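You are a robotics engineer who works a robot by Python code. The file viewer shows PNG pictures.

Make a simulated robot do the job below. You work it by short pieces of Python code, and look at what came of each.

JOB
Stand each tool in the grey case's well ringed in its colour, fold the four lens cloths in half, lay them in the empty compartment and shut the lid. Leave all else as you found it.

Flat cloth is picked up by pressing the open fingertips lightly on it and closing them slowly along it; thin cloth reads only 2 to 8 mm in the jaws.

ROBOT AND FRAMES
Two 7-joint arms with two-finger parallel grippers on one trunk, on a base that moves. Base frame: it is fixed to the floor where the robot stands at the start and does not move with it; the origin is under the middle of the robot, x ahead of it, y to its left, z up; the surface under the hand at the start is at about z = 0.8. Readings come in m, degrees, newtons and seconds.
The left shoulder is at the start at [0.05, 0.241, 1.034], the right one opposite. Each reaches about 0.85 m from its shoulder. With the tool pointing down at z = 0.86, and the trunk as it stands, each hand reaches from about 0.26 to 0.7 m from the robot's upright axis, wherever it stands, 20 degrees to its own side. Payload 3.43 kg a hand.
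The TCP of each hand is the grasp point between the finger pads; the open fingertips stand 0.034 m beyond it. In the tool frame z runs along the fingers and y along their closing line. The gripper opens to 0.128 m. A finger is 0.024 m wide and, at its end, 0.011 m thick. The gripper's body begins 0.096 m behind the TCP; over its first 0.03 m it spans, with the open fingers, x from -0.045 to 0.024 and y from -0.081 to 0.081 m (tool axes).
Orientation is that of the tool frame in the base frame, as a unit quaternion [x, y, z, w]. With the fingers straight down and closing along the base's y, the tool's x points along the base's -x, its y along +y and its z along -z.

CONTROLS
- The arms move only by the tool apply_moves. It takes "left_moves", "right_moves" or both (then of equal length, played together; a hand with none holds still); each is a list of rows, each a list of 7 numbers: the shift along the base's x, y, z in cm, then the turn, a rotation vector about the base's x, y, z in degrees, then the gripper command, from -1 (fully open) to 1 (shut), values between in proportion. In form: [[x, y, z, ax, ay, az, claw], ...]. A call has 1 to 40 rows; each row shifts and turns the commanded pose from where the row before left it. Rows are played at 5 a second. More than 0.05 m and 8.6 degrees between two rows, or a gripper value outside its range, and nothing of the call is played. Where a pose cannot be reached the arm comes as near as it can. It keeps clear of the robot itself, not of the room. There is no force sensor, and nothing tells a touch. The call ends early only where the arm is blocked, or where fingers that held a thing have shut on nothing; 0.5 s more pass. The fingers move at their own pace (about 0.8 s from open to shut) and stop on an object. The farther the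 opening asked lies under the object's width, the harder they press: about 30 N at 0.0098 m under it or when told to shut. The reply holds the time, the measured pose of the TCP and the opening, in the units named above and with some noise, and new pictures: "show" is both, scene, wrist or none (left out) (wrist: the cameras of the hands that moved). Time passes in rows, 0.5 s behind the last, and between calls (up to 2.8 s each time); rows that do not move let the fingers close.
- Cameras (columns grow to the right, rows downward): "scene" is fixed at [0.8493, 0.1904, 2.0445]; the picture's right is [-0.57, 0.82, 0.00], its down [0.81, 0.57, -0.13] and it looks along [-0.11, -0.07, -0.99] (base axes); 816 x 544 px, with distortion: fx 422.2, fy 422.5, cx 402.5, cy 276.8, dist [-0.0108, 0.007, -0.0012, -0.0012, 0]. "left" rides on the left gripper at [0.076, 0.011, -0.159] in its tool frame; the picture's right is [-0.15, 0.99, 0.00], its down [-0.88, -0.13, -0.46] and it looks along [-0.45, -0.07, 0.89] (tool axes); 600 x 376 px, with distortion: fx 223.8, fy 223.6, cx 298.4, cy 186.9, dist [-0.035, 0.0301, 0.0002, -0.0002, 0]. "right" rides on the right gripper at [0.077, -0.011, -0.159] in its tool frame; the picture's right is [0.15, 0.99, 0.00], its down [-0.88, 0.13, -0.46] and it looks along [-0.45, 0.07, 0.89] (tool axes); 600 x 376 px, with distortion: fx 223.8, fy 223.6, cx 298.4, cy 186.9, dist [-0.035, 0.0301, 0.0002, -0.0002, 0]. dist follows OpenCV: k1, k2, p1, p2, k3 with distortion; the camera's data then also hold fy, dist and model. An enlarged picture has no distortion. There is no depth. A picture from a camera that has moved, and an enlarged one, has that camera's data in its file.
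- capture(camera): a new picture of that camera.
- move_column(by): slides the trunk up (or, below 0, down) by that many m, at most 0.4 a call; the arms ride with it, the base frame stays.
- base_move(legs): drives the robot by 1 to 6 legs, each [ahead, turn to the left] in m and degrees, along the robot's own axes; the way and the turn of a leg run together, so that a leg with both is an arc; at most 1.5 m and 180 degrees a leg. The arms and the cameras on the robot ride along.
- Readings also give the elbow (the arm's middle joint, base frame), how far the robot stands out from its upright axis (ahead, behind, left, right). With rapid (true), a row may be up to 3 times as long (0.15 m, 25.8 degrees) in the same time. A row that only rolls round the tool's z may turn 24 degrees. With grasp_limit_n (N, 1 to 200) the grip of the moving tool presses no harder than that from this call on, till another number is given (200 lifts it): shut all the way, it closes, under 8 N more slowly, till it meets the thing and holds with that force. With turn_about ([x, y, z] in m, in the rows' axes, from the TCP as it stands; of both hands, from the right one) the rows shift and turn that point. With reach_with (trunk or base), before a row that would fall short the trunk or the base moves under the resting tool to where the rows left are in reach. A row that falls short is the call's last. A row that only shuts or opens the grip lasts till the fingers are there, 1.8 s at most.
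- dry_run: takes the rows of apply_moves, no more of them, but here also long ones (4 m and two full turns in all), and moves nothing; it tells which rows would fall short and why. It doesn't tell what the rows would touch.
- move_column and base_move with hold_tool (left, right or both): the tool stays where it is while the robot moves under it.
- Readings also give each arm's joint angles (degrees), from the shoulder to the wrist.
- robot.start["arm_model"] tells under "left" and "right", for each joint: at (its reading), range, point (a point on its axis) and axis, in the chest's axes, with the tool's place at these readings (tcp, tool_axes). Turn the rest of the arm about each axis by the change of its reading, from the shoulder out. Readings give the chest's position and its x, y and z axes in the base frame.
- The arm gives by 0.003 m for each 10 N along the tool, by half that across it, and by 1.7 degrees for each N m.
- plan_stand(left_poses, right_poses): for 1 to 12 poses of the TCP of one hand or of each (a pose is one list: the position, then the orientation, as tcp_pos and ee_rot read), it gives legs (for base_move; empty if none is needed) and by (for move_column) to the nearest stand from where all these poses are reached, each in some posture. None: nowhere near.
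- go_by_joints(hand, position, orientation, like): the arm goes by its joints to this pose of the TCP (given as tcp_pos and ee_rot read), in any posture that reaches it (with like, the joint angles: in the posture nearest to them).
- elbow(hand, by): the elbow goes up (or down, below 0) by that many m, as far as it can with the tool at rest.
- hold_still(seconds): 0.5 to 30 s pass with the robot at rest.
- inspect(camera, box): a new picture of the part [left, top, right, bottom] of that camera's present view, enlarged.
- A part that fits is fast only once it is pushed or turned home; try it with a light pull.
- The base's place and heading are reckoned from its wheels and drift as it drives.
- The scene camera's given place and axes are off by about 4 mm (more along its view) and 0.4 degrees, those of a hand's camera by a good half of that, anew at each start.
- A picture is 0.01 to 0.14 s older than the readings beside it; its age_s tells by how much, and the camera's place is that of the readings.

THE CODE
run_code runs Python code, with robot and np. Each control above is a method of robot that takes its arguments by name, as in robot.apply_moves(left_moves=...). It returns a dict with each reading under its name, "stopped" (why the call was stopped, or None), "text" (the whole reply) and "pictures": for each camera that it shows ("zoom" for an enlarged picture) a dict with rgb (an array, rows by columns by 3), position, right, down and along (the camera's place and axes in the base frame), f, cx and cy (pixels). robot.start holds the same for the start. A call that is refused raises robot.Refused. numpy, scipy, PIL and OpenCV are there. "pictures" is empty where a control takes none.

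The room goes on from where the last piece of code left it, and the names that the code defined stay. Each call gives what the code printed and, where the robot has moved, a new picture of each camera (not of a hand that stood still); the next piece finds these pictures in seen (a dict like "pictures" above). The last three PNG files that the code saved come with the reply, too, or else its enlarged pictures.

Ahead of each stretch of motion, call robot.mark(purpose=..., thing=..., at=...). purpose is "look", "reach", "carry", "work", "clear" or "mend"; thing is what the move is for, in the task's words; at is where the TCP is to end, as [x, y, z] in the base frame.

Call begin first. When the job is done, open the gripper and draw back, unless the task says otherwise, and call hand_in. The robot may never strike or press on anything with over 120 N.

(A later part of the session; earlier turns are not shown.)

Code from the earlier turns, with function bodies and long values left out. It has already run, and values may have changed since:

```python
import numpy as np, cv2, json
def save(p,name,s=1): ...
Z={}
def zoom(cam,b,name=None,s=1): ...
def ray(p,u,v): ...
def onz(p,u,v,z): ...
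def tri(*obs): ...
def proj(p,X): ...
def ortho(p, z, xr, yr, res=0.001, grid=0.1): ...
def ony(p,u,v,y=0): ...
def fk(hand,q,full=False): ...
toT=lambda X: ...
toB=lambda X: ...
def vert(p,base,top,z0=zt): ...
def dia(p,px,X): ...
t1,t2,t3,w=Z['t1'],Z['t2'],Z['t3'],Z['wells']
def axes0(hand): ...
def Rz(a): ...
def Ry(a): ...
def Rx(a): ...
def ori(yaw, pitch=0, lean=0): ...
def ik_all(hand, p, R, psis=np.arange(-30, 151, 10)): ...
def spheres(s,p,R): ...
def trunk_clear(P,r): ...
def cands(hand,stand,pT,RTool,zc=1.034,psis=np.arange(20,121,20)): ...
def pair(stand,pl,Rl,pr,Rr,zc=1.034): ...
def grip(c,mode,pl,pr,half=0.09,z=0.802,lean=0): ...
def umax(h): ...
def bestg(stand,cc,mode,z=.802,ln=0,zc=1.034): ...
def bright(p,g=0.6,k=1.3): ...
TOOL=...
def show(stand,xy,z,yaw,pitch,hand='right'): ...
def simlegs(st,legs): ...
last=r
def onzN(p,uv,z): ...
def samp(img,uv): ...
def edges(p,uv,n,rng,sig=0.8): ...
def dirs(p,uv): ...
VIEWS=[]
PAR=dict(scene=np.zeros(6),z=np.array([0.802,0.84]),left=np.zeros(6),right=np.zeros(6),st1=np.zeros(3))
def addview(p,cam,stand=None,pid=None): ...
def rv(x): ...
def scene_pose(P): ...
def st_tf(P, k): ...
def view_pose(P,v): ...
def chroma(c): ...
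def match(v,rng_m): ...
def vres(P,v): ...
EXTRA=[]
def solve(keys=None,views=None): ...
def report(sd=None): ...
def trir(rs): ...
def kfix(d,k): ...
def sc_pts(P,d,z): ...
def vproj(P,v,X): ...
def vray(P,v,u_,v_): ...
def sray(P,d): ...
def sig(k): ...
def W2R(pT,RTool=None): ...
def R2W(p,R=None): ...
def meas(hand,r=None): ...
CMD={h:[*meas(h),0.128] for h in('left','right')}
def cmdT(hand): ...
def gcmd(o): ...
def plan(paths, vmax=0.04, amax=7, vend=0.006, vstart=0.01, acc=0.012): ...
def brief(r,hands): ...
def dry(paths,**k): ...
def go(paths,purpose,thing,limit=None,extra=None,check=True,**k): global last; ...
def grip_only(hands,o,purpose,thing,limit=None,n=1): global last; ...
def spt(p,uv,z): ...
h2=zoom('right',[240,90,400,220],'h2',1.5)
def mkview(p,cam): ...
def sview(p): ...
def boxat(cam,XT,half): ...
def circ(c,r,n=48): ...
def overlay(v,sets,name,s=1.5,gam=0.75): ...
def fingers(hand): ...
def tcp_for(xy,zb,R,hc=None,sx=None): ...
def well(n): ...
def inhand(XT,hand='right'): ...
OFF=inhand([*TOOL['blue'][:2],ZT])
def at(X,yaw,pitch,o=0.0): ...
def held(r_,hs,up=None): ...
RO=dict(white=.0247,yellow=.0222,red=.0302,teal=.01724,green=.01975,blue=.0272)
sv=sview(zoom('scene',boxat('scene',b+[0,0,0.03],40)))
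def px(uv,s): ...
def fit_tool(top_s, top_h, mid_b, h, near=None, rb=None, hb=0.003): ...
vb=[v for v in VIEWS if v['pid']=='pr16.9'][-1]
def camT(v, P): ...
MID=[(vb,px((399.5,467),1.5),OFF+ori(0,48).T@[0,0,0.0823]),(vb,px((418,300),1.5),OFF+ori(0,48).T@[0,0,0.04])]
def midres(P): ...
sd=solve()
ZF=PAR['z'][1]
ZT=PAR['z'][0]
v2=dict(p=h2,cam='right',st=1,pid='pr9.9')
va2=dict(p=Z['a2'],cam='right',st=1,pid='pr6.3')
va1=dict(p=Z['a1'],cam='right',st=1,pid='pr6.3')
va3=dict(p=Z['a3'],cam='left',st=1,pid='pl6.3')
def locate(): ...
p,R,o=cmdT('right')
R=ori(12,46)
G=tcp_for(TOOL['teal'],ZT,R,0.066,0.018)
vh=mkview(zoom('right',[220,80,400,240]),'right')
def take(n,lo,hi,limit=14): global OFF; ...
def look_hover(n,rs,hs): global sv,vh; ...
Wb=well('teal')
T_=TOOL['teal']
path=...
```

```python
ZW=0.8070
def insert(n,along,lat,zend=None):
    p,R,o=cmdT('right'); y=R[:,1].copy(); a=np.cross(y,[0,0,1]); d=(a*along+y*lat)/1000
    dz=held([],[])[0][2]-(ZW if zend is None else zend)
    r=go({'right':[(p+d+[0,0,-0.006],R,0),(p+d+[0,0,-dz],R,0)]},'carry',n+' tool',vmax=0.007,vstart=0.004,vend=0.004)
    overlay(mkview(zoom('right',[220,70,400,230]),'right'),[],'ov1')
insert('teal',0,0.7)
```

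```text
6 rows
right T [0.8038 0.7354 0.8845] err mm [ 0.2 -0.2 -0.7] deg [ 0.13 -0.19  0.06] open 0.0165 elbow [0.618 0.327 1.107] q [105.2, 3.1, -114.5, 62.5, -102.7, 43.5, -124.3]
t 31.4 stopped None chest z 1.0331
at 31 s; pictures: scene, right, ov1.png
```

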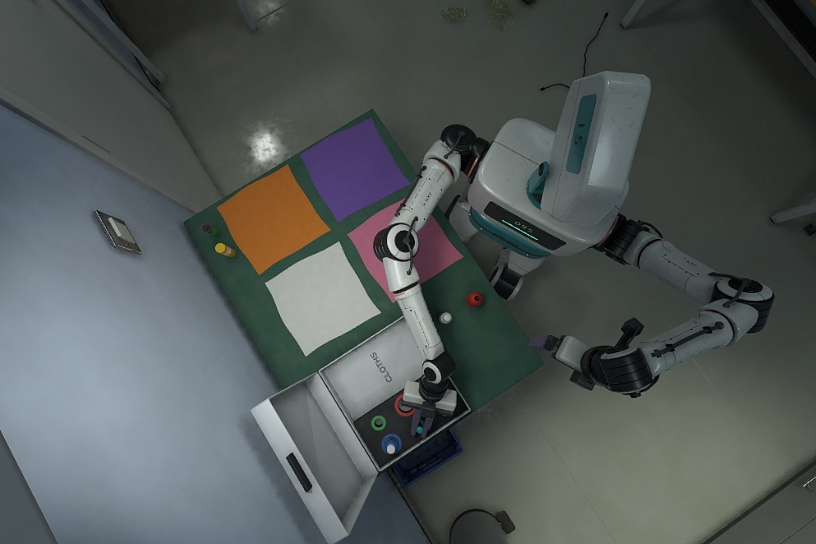

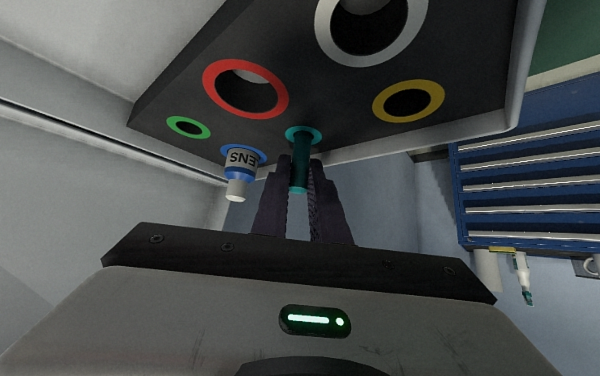

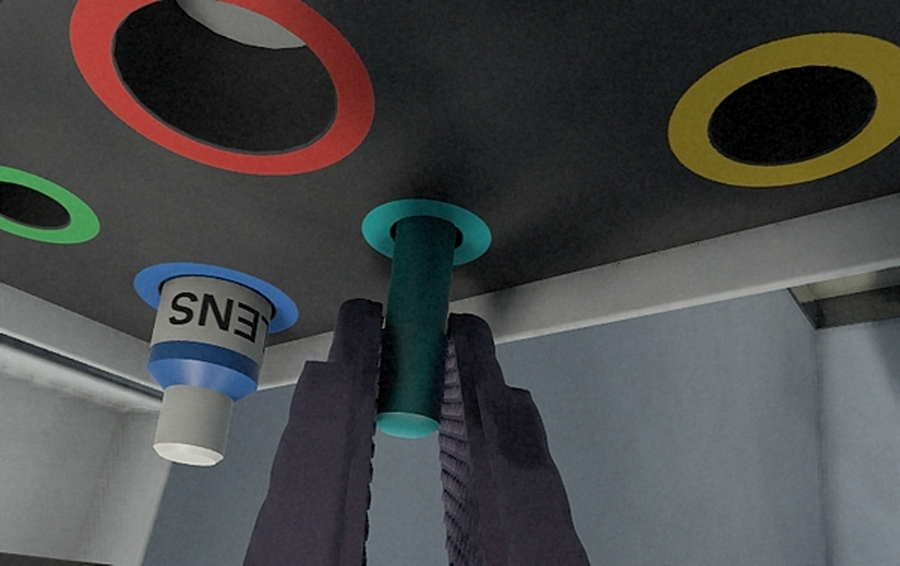

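```python
def release(n,o,back=0.055):
    global last
    p,R,_=cmdT('right'); CMD['right'][2]=o
    rows,ends=plan({'right':[(p-R[:,2]*back,R,o)]},vend=0.02)
    rows['right_moves']=[[0]*6+[gcmd(o)]]+rows['right_moves']
    robot.mark(purpose='clear',thing=n+' tool',at=ends['right'][0].tolist())
    last=robot.apply_moves(**rows); CMD['right']=ends['right']; brief(last,['right'])
release('teal',0.03)
TOOL['green'][:2]=[1.0258,-0.046]; TOOL['yellow'][:2]=[1.019,0.029]
R=ori(-12,46); G=tcp_for(TOOL['green'],ZT,R,0.055,0.02)
path=[(np.array([0.82,0.50,0.965]),ori(28,46),0.04),(np.array([0.90,0.10,0.955]),ori(-4,46),0.045),(G-R[:,2]*0.065,R,0.045)]
rows,_=plan({'right':path}); t=robot.dry_run(**rows)['text']; print(t)
if 'every row is in reach' in t:
    r=go({'right':path},'reach','green tool')
    addview(zoom('right',[130,0,470,250]),'right'); vh=addview(zoom('right',[250,80,410,220]),'right')
    for v in VIEWS[-2:]: match(v,0.003)
    solve(keys=[vh['pid']],views=VIEWS[-2:]); print(PAR[vh['pid']]*1000)
    overlay(vh,[(circ([*TOOL[n][:2],z],r_,16),(255,255,0)) for n,r_ in[('green',.0105),('yellow',.0135)] for z in(ZT,ZT+0.04,ZT+0.08)],'ov1')
```

```text
right T [0.776  0.7073 0.9231] err mm [ 0.3 -0.3 -0.3] deg [ 0.21 -0.13  0.1 ] open 0.0295 elbow [0.621 0.293 1.143] q [112.2, 9.0, -113.6, 75.9, -103.9, 47.5, -118.2]
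t 33.0 stopped None chest z 1.0331
every row is in reach
23 rows
right T [ 0.966  -0.0328  0.9163] err mm [ 0.   0.4 -0.2] deg [-0.27 -0.01  0.13] open 0.0445 elbow [ 0.512 -0.078  1.039] q [124.1, 89.5, -116.1, 81.8, -117.0, 59.3, -143.1]
t 38.1 stopped None chest z 1.0342
[ 0.3437  0.4758  0.3027 -0.6225  0.2481  0.2976]
at 38 s; pictures: scene, right, ov1.png
```

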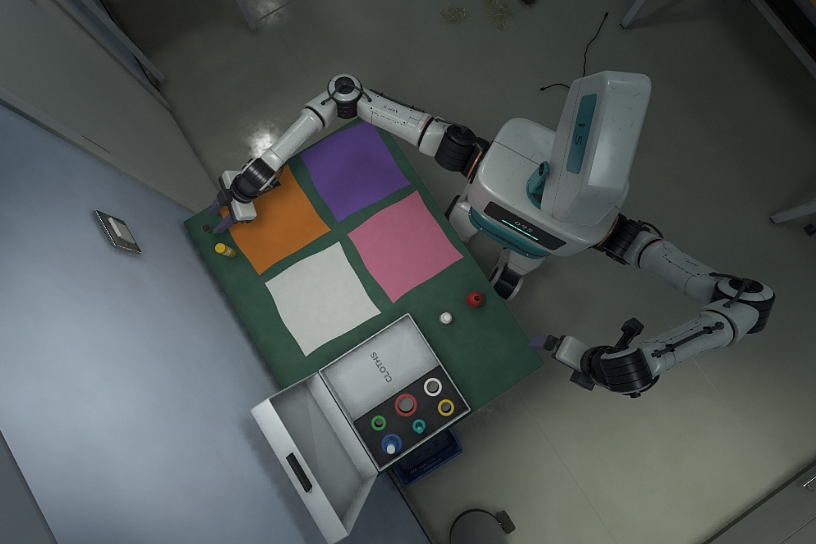

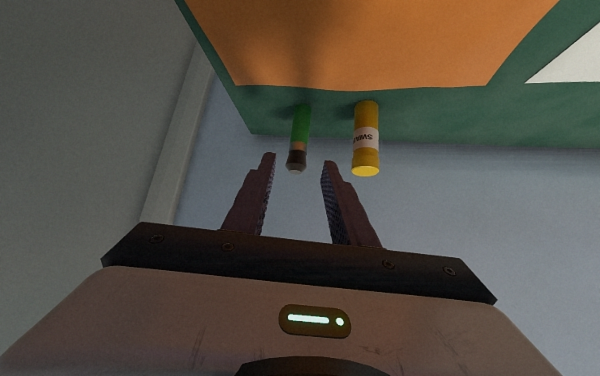

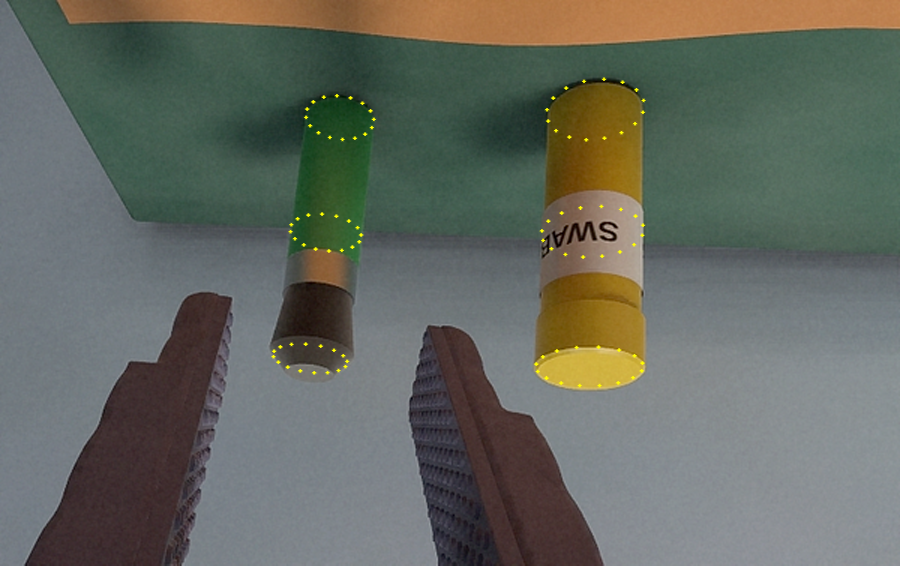

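```python
R=ori(-12,46); G=tcp_for(TOOL['green'],ZT,R,0.052,0.02)-R[:,1]*0.0005
r=go({'right':[(G,R,0.04)]},'reach','green tool')
take('green',0.017,0.025)
Wb=well('green'); T_=TOOL['green']
path=[at([T_[0]-0.015,T_[1]+0.003,0.835],-12,46),at([0.925,0.03,0.895],-6,46),at([0.87,0.42,0.895],22,46),at([0.885,0.62,0.878],36,46),at([Wb[0],Wb[1],ZF+0.012],38,46)]
r=go({'right':path},'carry','green tool')
look_hover('green',[.0105,.0105],[0,.077])
```

```text
5 rows
right T [ 1.012  -0.0437  0.8678] err mm [ 0.4 -0.2 -0.6] deg [-0.27 -0.01  0.13] open 0.0415 elbow [ 0.549 -0.051  1.053] q [114.1, 80.5, -120.4, 66.5, -108.7, 44.8, -144.8]
t 39.5 stopped None chest z 1.0342
off [0.0373 0.0009 0.0554]
right T [ 1.0121 -0.0436  0.8678] err mm [ 0.5 -0.1 -0.6] deg [-0.27 -0.01  0.13] open 0.0215 elbow [ 0.549 -0.051  1.053] q [114.1, 80.5, -120.4, 66.5, -108.6, 44.8, -144.8]
t 41.2 stopped None chest z 1.0342
24 rows
right T [0.8928 0.6694 0.9127] err mm [ 0.1  0.2 -0.7] deg [ 0.12 -0.16 -0.14] open 0.0215 elbow [0.638 0.29  1.095] q [102.6, 11.0, -106.9, 56.1, -102.6, 48.1, -134.8]
t 46.5 stopped None chest z 1.0332
[ 0.1041  0.0548 -0.0193 -0.1962  0.1156 -0.0923] [(122, 0.05), (86, 0.05)]
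model foot [0.904  0.6781 0.8474] well [0.9037 0.6778 0.8361]
at 46 s; pictures: scene, right, ov1.png, ov2.png
```

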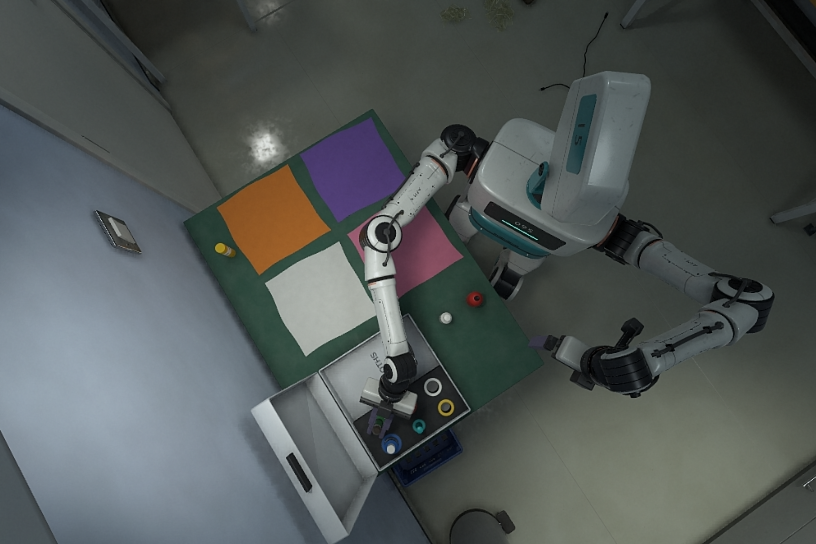

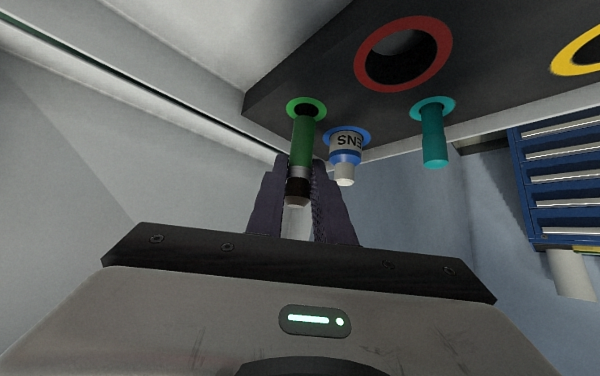

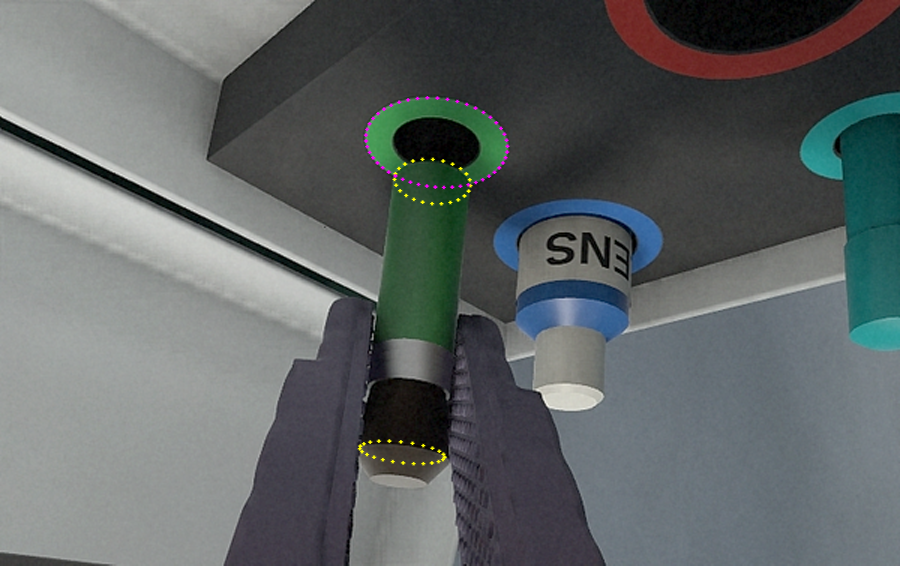

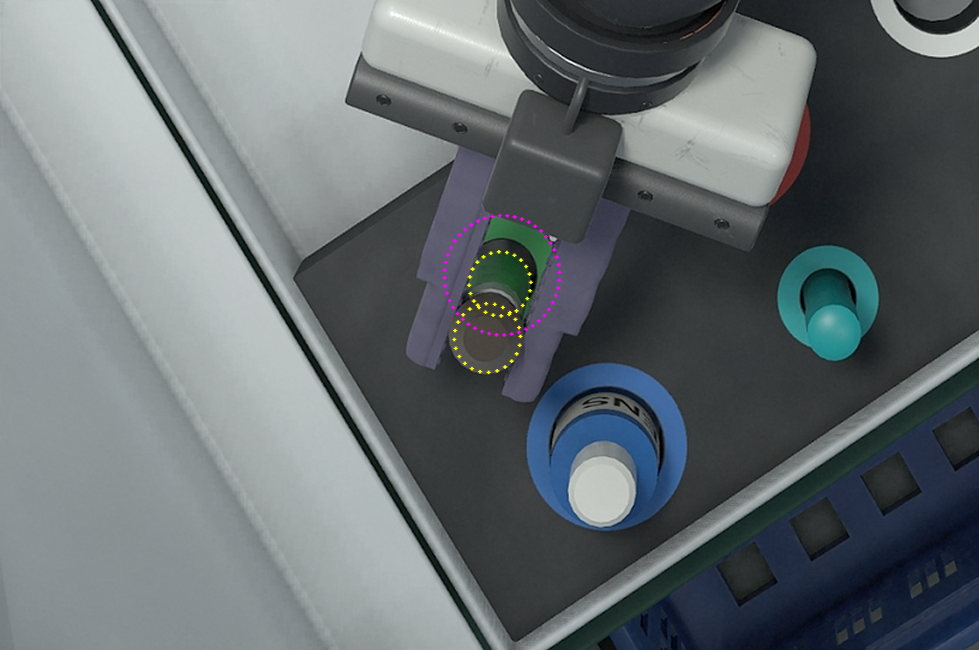

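```python
insert('green',-0.3,0.4)
```

```text
6 rows
right T [0.8929 0.6694 0.8726] err mm [ 0.7  0.  -0.4] deg [ 0.19 -0.29 -0.13] open 0.0215 elbow [0.641 0.291 1.077] q [99.3, 11.0, -108.9, 56.8, -106.2, 44.8, -131.2]
t 48.0 stopped None chest z 1.0332
at 48 s; pictures: scene, right, ov1.png
```

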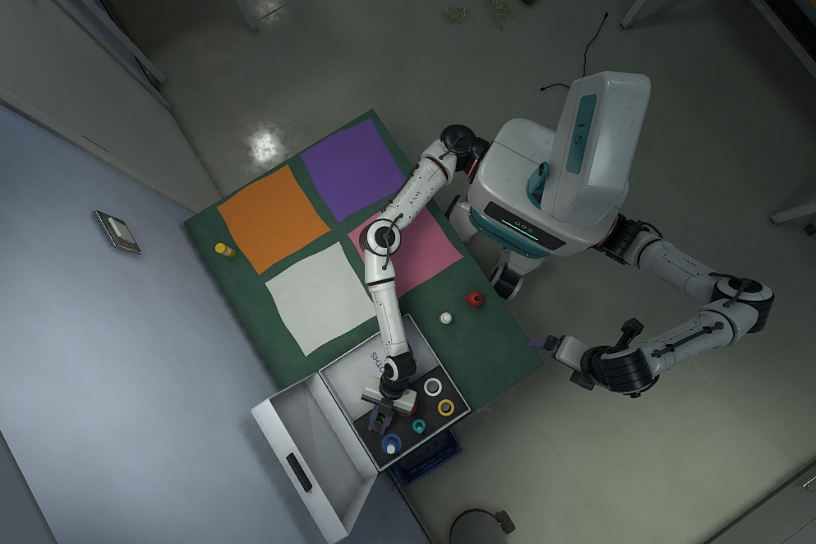

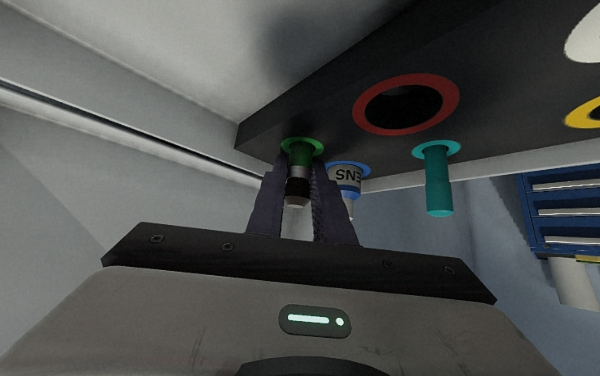

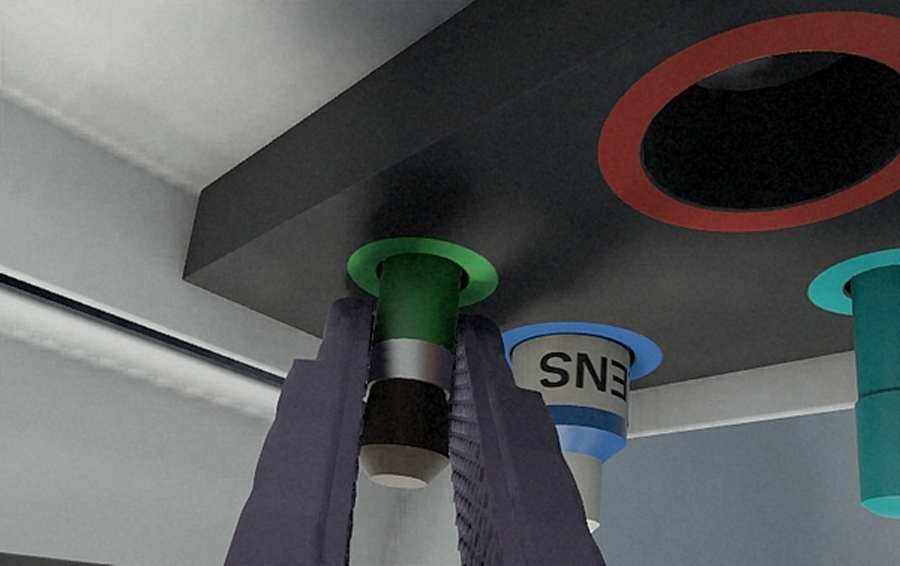

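```python
release('green',0.032)
R=ori(-4,46); G=tcp_for(TOOL['yellow'],ZT,R,0.054,0.02)-R[:,1]*0.0005
path=[(np.array([0.86,0.46,0.955]),ori(24,46),0.04),(np.array([0.925,0.11,0.945]),ori(0,46),0.05),(G-R[:,2]*0.055,R,0.05),(G,R,0.048)]
r=go({'right':path},'reach','yellow tool')
take('yellow',0.023,0.031)
Wb=well('yellow'); T_=TOOL['yellow']
path=[at([T_[0]-0.015,T_[1]+0.005,0.835],-4,46),at([0.93,0.16,0.885],6,46),at([0.77,0.52,0.895],32,46),at([0.722,0.70,0.878],43,46),at([Wb[0],Wb[1],ZF+0.014],44,46)]
r=go({'right':path},'carry','yellow tool')
look_hover('yellow',[.0133,.0138],[0,.081])
```

```text
right T [0.8615 0.6447 0.911 ] err mm [ 0.5 -0.3 -0.2] deg [-0.23 -0.07 -0.13] open 0.0325 elbow [0.644 0.255 1.11 ] q [105.9, 17.6, -108.8, 71.4, -107.8, 50.1, -124.6]
t 49.7 stopped None chest z 1.0331
21 rows
right T [1.0042 0.0294 0.8708] err mm [-0.4 -0.1  0.4] deg [-0.08  0.13 -0.16] open 0.0485 elbow [ 0.55  -0.05   1.058] q [118.8, 79.8, -124.6, 75.9, -109.9, 45.4, -142.4]
t 54.4 stopped None chest z 1.0338
off [0.0387 0.0008 0.0582]
right T [1.0043 0.0294 0.8707] err mm [-0.3 -0.1  0.3] deg [-0.08  0.13 -0.16] open 0.0268 elbow [ 0.55  -0.05   1.058] q [118.7, 79.8, -124.6, 75.8, -109.9, 45.3, -142.4]
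t 56.3 stopped None chest z 1.0338
24 rows
right T [0.7119 0.7346 0.9174] err mm [-0.6  0.9 -1. ] deg [ 0.08 -0.23  0.  ] open 0.0267 elbow [0.614 0.321 1.13 ] q [109.1, 4.0, -106.6, 79.9, -112.6, 57.3, -108.1]
t 61.5 stopped None chest z 1.0333
[ 0.0245 -0.0958 -0.0692 -0.2972  0.6791 -0.3043] [(177, 0.05), (121, 0.04)]
model foot [0.723  0.7451 0.8492] well [0.7233 0.7441 0.8361]
at 62 s; pictures: scene, right, ov1.png, ov2.png
```

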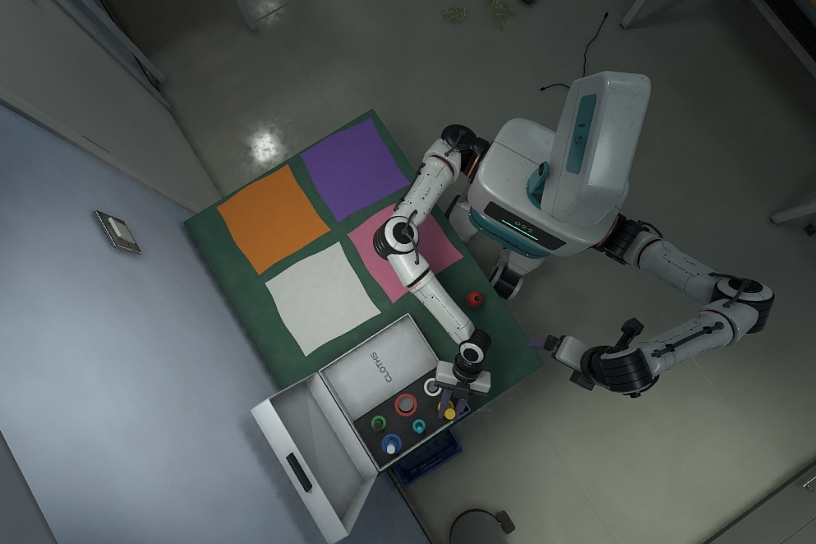

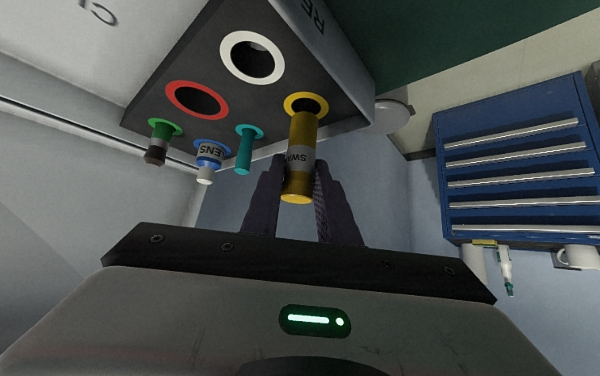

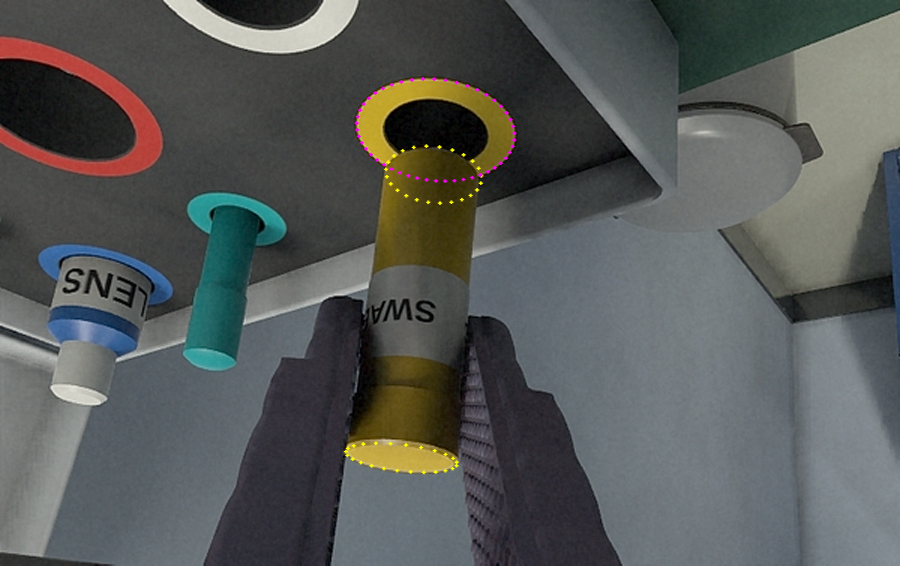

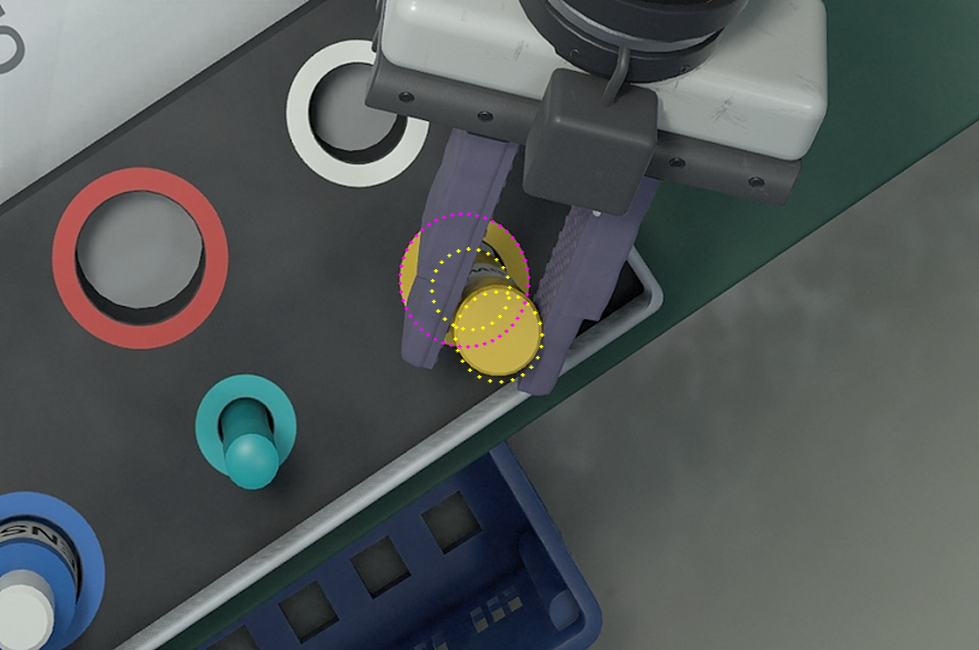

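```python
def fitrep(n,*a,**k):
    x=fit_tool(*a,**k); y=cmdT('right')[1][:,1]; al=np.cross(y,[0,0,1]); d=(well(n)-x[:3])*1000
    print('to well: along %.2f lat %.2f; tilt along %.2f lat %.2f'%(d@al,d@y,np.degrees(x[3:]@al[:2]),np.degrees(x[3:]@y[:2]))); return d@al,d@y
fitrep('yellow',(497.5,331),(402,456),(429.5,190),0.0812,(432,146),0.0125)
```

```text
foot [0.7229 0.7442 0.8488] tilt deg [-0.6  -0.24] vs model mm [-0.1 -0.9 -0.4] res [-1.1 -0.3 -0.2  0.2  0.3  1.2 -0.1 -0.7 -0.7 -0.3 -0.4]
to well: along 0.24 lat -0.32; tilt along -0.60 lat 0.24
at 62 s; pictures: none, as the robot has not moved
```

```python
insert('yellow',0.6,-0.2)
```

```text
7 rows
right T [0.7128 0.734  0.8754] err mm [-0.3 -0.  -0.8] deg [ 0.08 -0.23  0.  ] open 0.0267 elbow [0.619 0.325 1.109] q [105.4, 3.6, -109.3, 80.6, -117.7, 55.1, -103.9]
t 63.4 stopped None chest z 1.0333
at 63 s; pictures: scene, right, ov1.png
```

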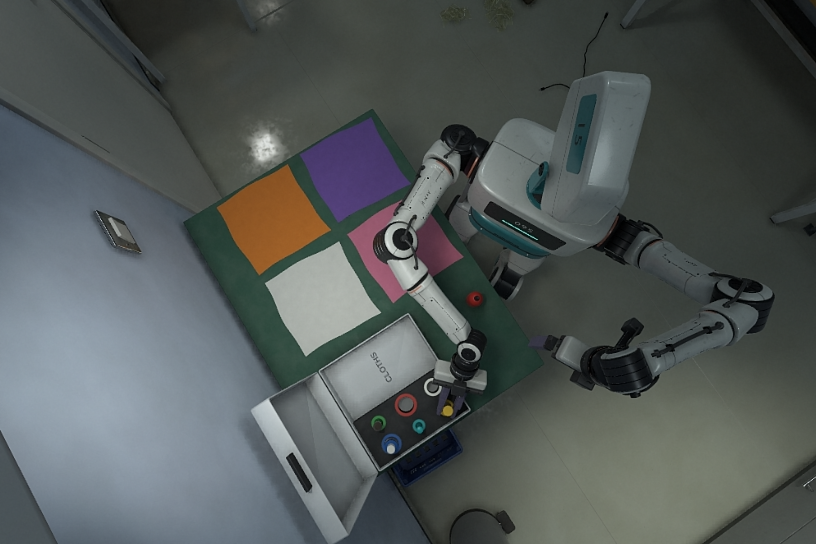

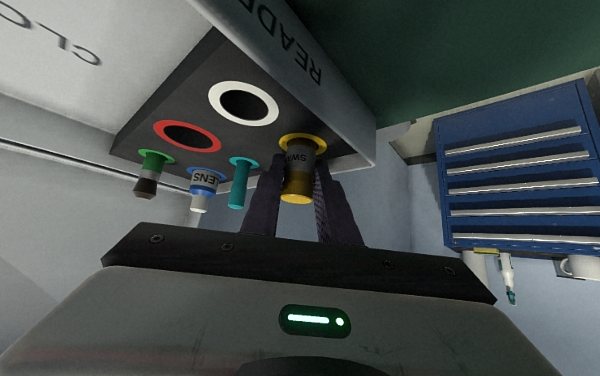

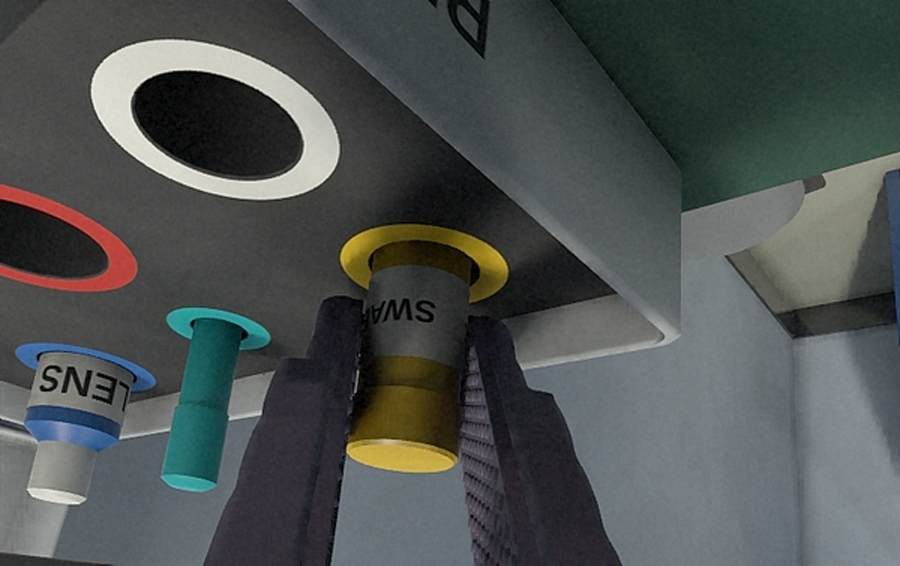

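```python
release('yellow',0.037)
TOOL['red'][:2]=[0.4859,0.5357]; TOOL['white'][:2]=[0.5878,0.5358]
R=ori(68,22); G=tcp_for(TOOL['red'],ZT,R,0.045,0.02)
path=[(np.array([0.60,0.635,0.965]),ori(52,36),0.05),(G-R[:,2]*0.075,R,0.064)]
print([ (s['psi'],round(s['sc'],3),round(s['tc'],3),s['q'].round()) for s in cands('right',(0.197,0.38,27.2),G-R[:,2]*0.075,R,psis=[80,100,120])])
rows,_=plan({'right':path+[(G,R,0.06)]}); t=robot.dry_run(**rows)['text']; print(t)
if 'every row is in reach' in t:
    r=go({'right':path},'reach','red tool')
    addview(zoom('right',[0,0,400,250]),'right'); vh=addview(zoom('right',[180,90,400,240]),'right')
    for v in VIEWS[-2:]: match(v,0.003)
    solve(keys=[vh['pid']],views=VIEWS[-2:]); print(PAR[vh['pid']]*1000)
    overlay(vh,[(circ([*TOOL[n][:2],z],r_,24),(255,255,0)) for n,r_ in[('red',.0207),('white',.0158)] for z in(ZT,ZT+0.02,ZT+0.04)],'ov1')
```

```text
right T [0.6845 0.7063 0.9141] err mm [-0.1 -0.3 -0.3] deg [ 0.03 -0.27 -0.15] open 0.0367 elbow [0.621 0.3   1.139] q [111.0, 8.0, -106.7, 91.3, -115.7, 60.3, -100.6]
t 64.9 stopped None chest z 1.0333
[(80, np.float64(0.023), np.float64(0.013), array([  93.,   21.,  -63.,  134.,  -90.,  101., -110.])), (100, np.float64(0.023), np.float64(0.013), array([ 111.,   27.,  -80.,  134.,  -83.,   83., -111.])), (120, np.float64(0.023), np.float64(0.013), array([ 132.,   27.,  -98.,  134.,  -75.,   64., -115.]))]
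every row is in reach
11 rows
right T [0.4726 0.5027 0.9347] err mm [ 0.1 -0.  -0.9] deg [ 0.02 -0.16  0.15] open 0.0624 elbow [0.622 0.184 1.185] q [122.3, 27.9, -89.6, 133.7, -79.1, 72.6, -112.6]
t 67.4 stopped None chest z 1.0339
[-0.2532 -0.3745 -0.6416  0.1693 -0.7498  0.1412]
at 67 s; pictures: scene, right, ov1.png
```

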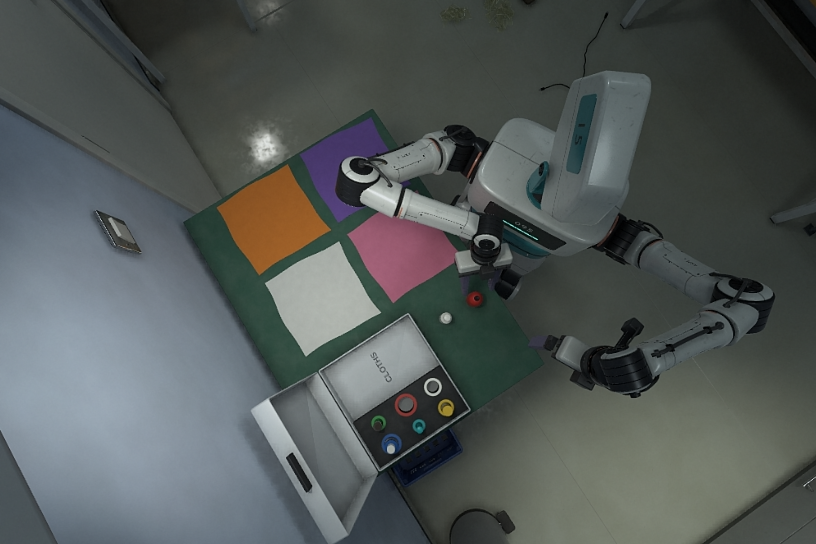

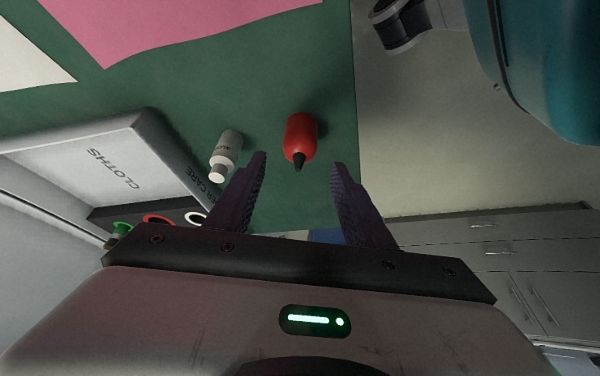

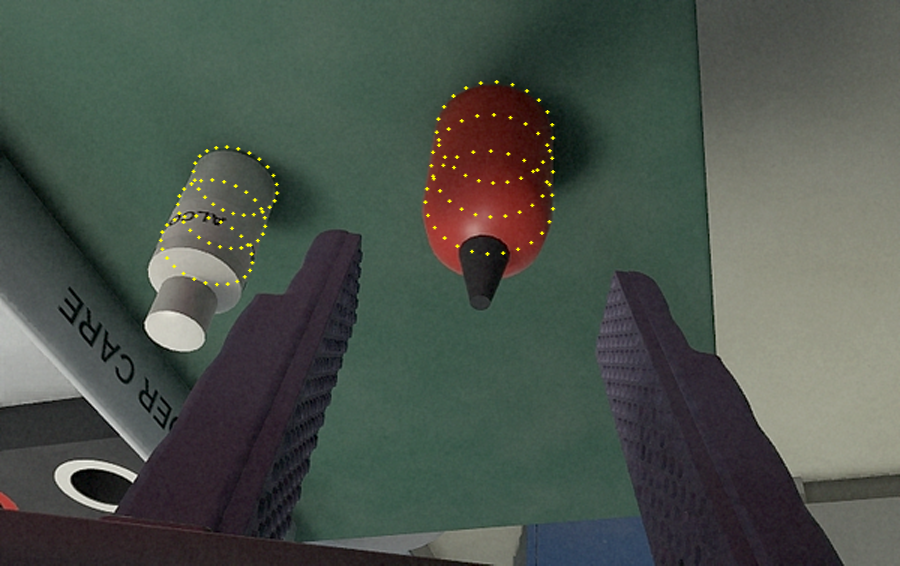

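```python
for n,a_,b_ in [('red',(480,303),(561,173)),('white',(175,331),(257,370))]:
    X,e=trir([vray(PAR,vh,*px(a_,1.5)),vray(PAR,sview(t3),*b_)]); print(n,toT(X),e); TOOL[n]=toT(X)
R=ori(68,22); G=tcp_for(TOOL['red'],ZT,R,0.0465,0.024)
r=go({'right':[(G,R,0.058)]},'reach','red tool')
take('red',0.036,0.044,limit=10)
Wb=well('red'); T_=TOOL['red']
path=[at([T_[0]+0.003,T_[1]+0.003,0.84],68,22),at([0.55,0.58,0.895],60,22),at([0.765,0.65,0.882],44,22),at([Wb[0],Wb[1],ZF+0.012],42,22)]
rows,_=plan({'right':path}); t=robot.dry_run(**rows)['text']; print(t)
if 'every row is in reach' in t:
    r=go({'right':path},'carry','red tool')
    look_hover('red',[.0205,.0205,.003],[0,.045,0.08])
```

```text
red [0.4863 0.5358 0.8874] [0.0002, 0.0002]
white [0.5877 0.536  0.8807] [0.0002, 0.0002]
5 rows
right T [0.483  0.5277 0.8706] err mm [ 0.   0.3 -0.6] deg [-0.06 -0.08  0.16] open 0.0594 elbow [0.634 0.218 1.158] q [115.6, 22.9, -98.9, 132.5, -92.7, 67.4, -108.6]
t 68.7 stopped None chest z 1.0338
off [0.0174 0.     0.0664]
right T [0.4829 0.5277 0.8707] err mm [-0.1  0.3 -0.5] deg [-0.06 -0.08  0.16] open 0.041 elbow [0.634 0.219 1.158] q [115.6, 22.9, -98.9, 132.5, -92.7, 67.4, -108.5]
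t 70.6 stopped None chest z 1.0338
every row is in reach
14 rows
right T [0.8068 0.6714 0.9158] err mm [-0.3 -0.2 -0.4] deg [-0.17 -0.25  0.16] open 0.041 elbow [0.609 0.344 1.107] q [104.3, -0.1, -100.5, 40.8, -82.6, 74.3, -153.7]
t 74.0 stopped None chest z 1.034
[-0.0228 -0.0468 -0.77    0.1687  0.1728 -0.1582] [(129, 0.05), (114, 0.05)]
model foot [0.8136 0.6771 0.8477] well [0.8136 0.6775 0.8361]
at 74 s; pictures: scene, right, ov1.png, ov2.png
```

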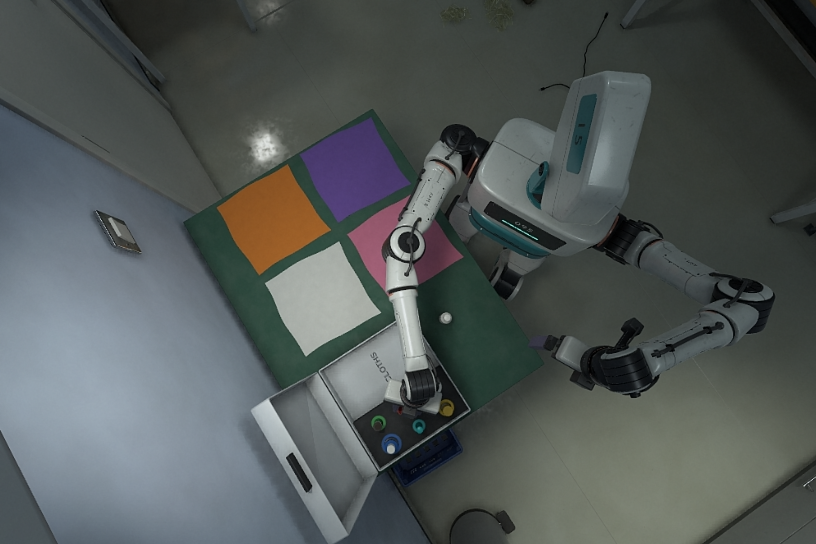

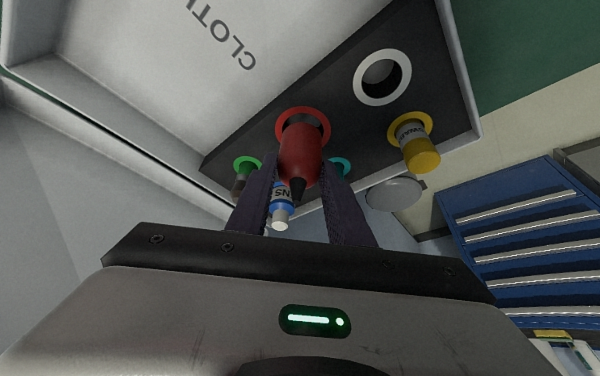

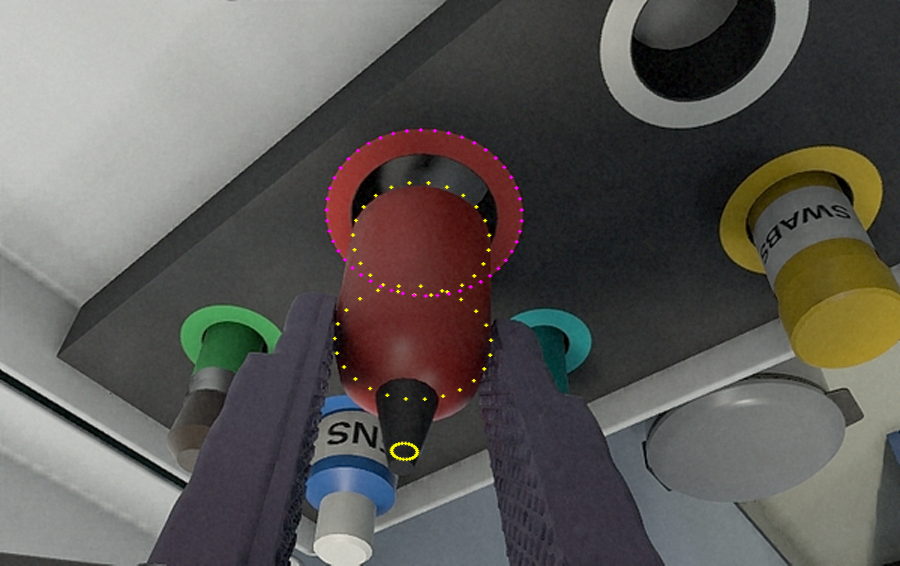

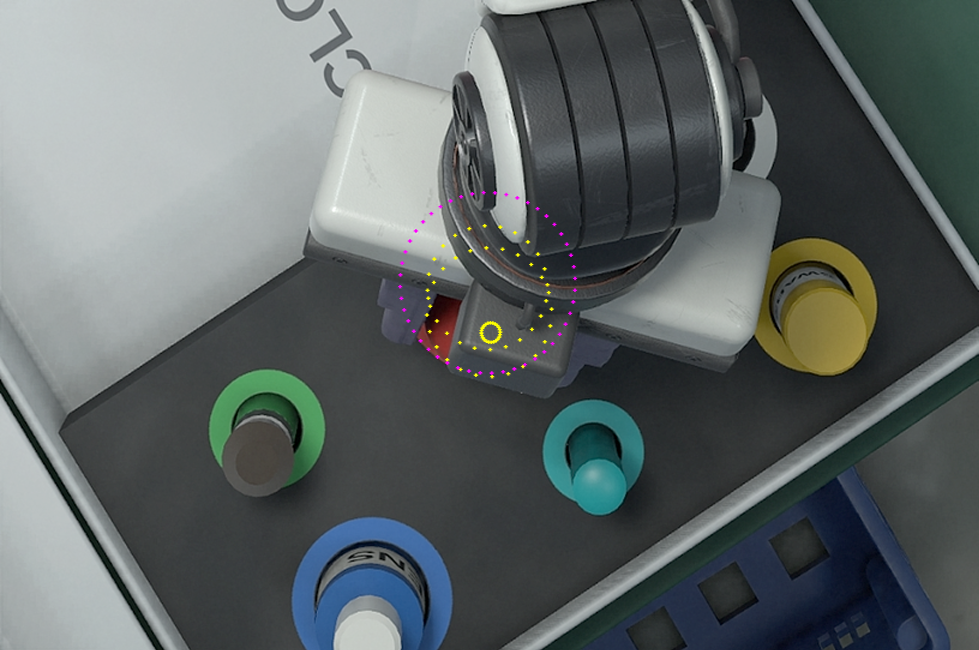

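```python
insert('red',0.0,0.3)
```

```text
6 rows
right T [0.8069 0.6721 0.8749] err mm [-0.   0.2 -0.6] deg [-0.17 -0.25  0.16] open 0.041 elbow [0.616 0.339 1.089] q [101.0, 1.1, -102.0, 44.1, -84.6, 70.4, -151.2]
t 75.6 stopped None chest z 1.034
at 76 s; pictures: scene, right, ov1.png
```

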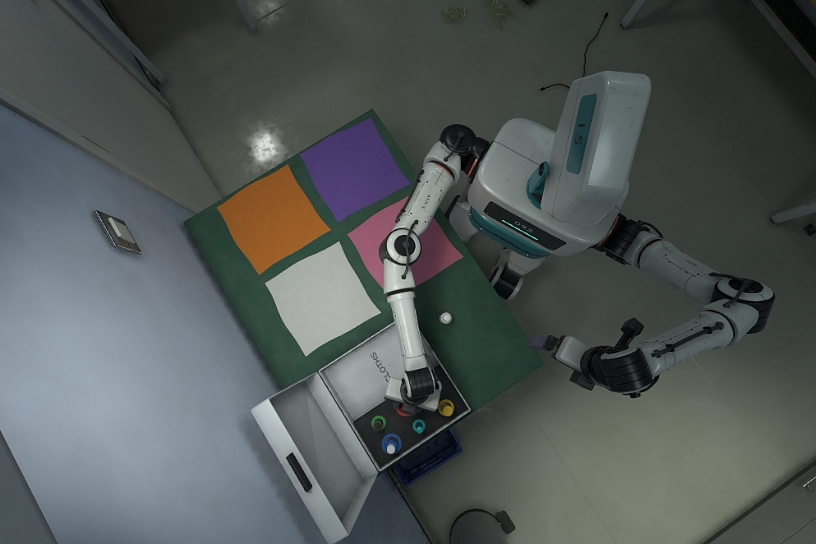

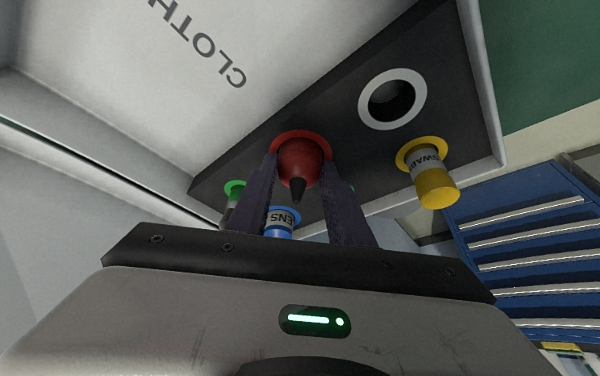

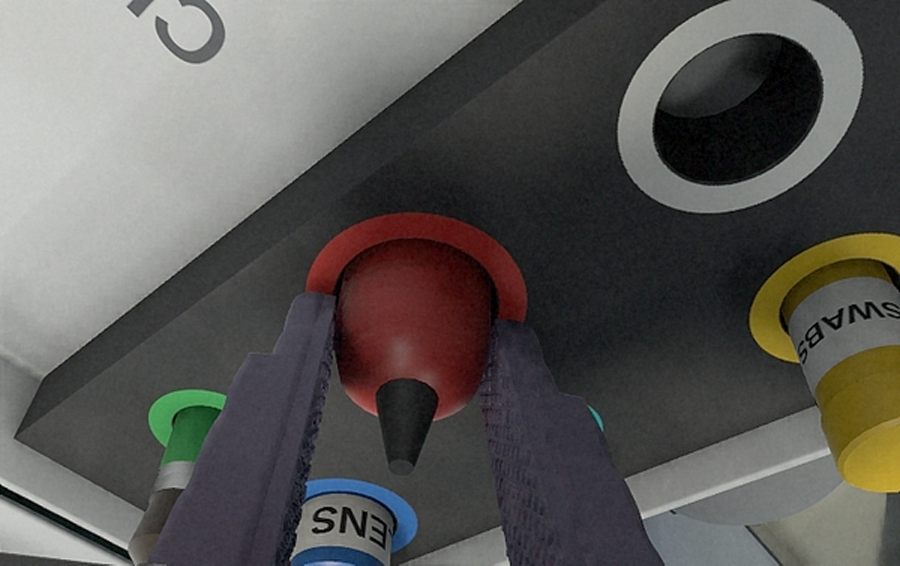

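```python
release('red',0.051,0.062)
R=ori(46,26); G=tcp_for(TOOL['white'],ZT,R,0.048,0.024)
path=[(np.array([0.65,0.575,0.955]),ori(44,24),0.052),(G-R[:,2]*0.06,R,0.052),(G,R,0.05)]
r=go({'right':path},'reach','white tool')
take('white',0.027,0.035,limit=12)
Wb=well('white'); T_=TOOL['white']
path=[at([T_[0]+0.005,T_[1]+0.006,0.84],46,26),at([0.64,0.59,0.872],45,26),at([0.708,0.66,0.868],44,26),at([Wb[0],Wb[1],ZF+0.014],44,26)]
r=go({'right':path},'carry','white tool')
look_hover('white',[.0155,.0155,.0105],[0,.051,0.078])
```

```text
right T [0.7897 0.6567 0.9326] err mm [ 0.   0.4 -0.4] deg [-0.11 -0.34  0.16] open 0.051 elbow [0.619 0.317 1.123] q [107.3, 5.1, -100.0, 51.7, -83.2, 75.4, -148.0]
t 77.3 stopped None chest z 1.034
12 rows
right T [0.5802 0.5286 0.871 ] err mm [-0.2  0.1 -1. ] deg [-0.06 -0.01 -0.05] open 0.051 elbow [0.637 0.192 1.155] q [116.3, 27.7, -105.3, 125.6, -98.7, 69.6, -97.9]
t 80.1 stopped None chest z 1.034
off [ 0.0205 -0.0001  0.0662]
right T [0.5802 0.5287 0.871 ] err mm [-0.2  0.2 -1. ] deg [-0.06 -0.01 -0.05] open 0.0296 elbow [0.637 0.193 1.155] q [116.3, 27.7, -105.3, 125.6, -98.7, 69.6, -97.9]
t 82.1 stopped None chest z 1.034
9 rows
right T [0.7166 0.6699 0.9181] err mm [ 0.7  0.  -0.5] deg [-0.16 -0.11 -0.  ] open 0.0296 elbow [0.622 0.299 1.135] q [109.8, 8.5, -101.6, 73.4, -88.4, 70.2, -130.4]
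t 84.4 stopped None chest z 1.0335
[-0.0213 -0.2867 -0.39    0.1937  0.1022 -0.369 ] [(105, 0.05), (113, 0.06)]
model foot [0.7244 0.6771 0.8496] well [0.7236 0.6772 0.8361]
at 84 s; pictures: scene, right, ov1.png, ov2.png
```

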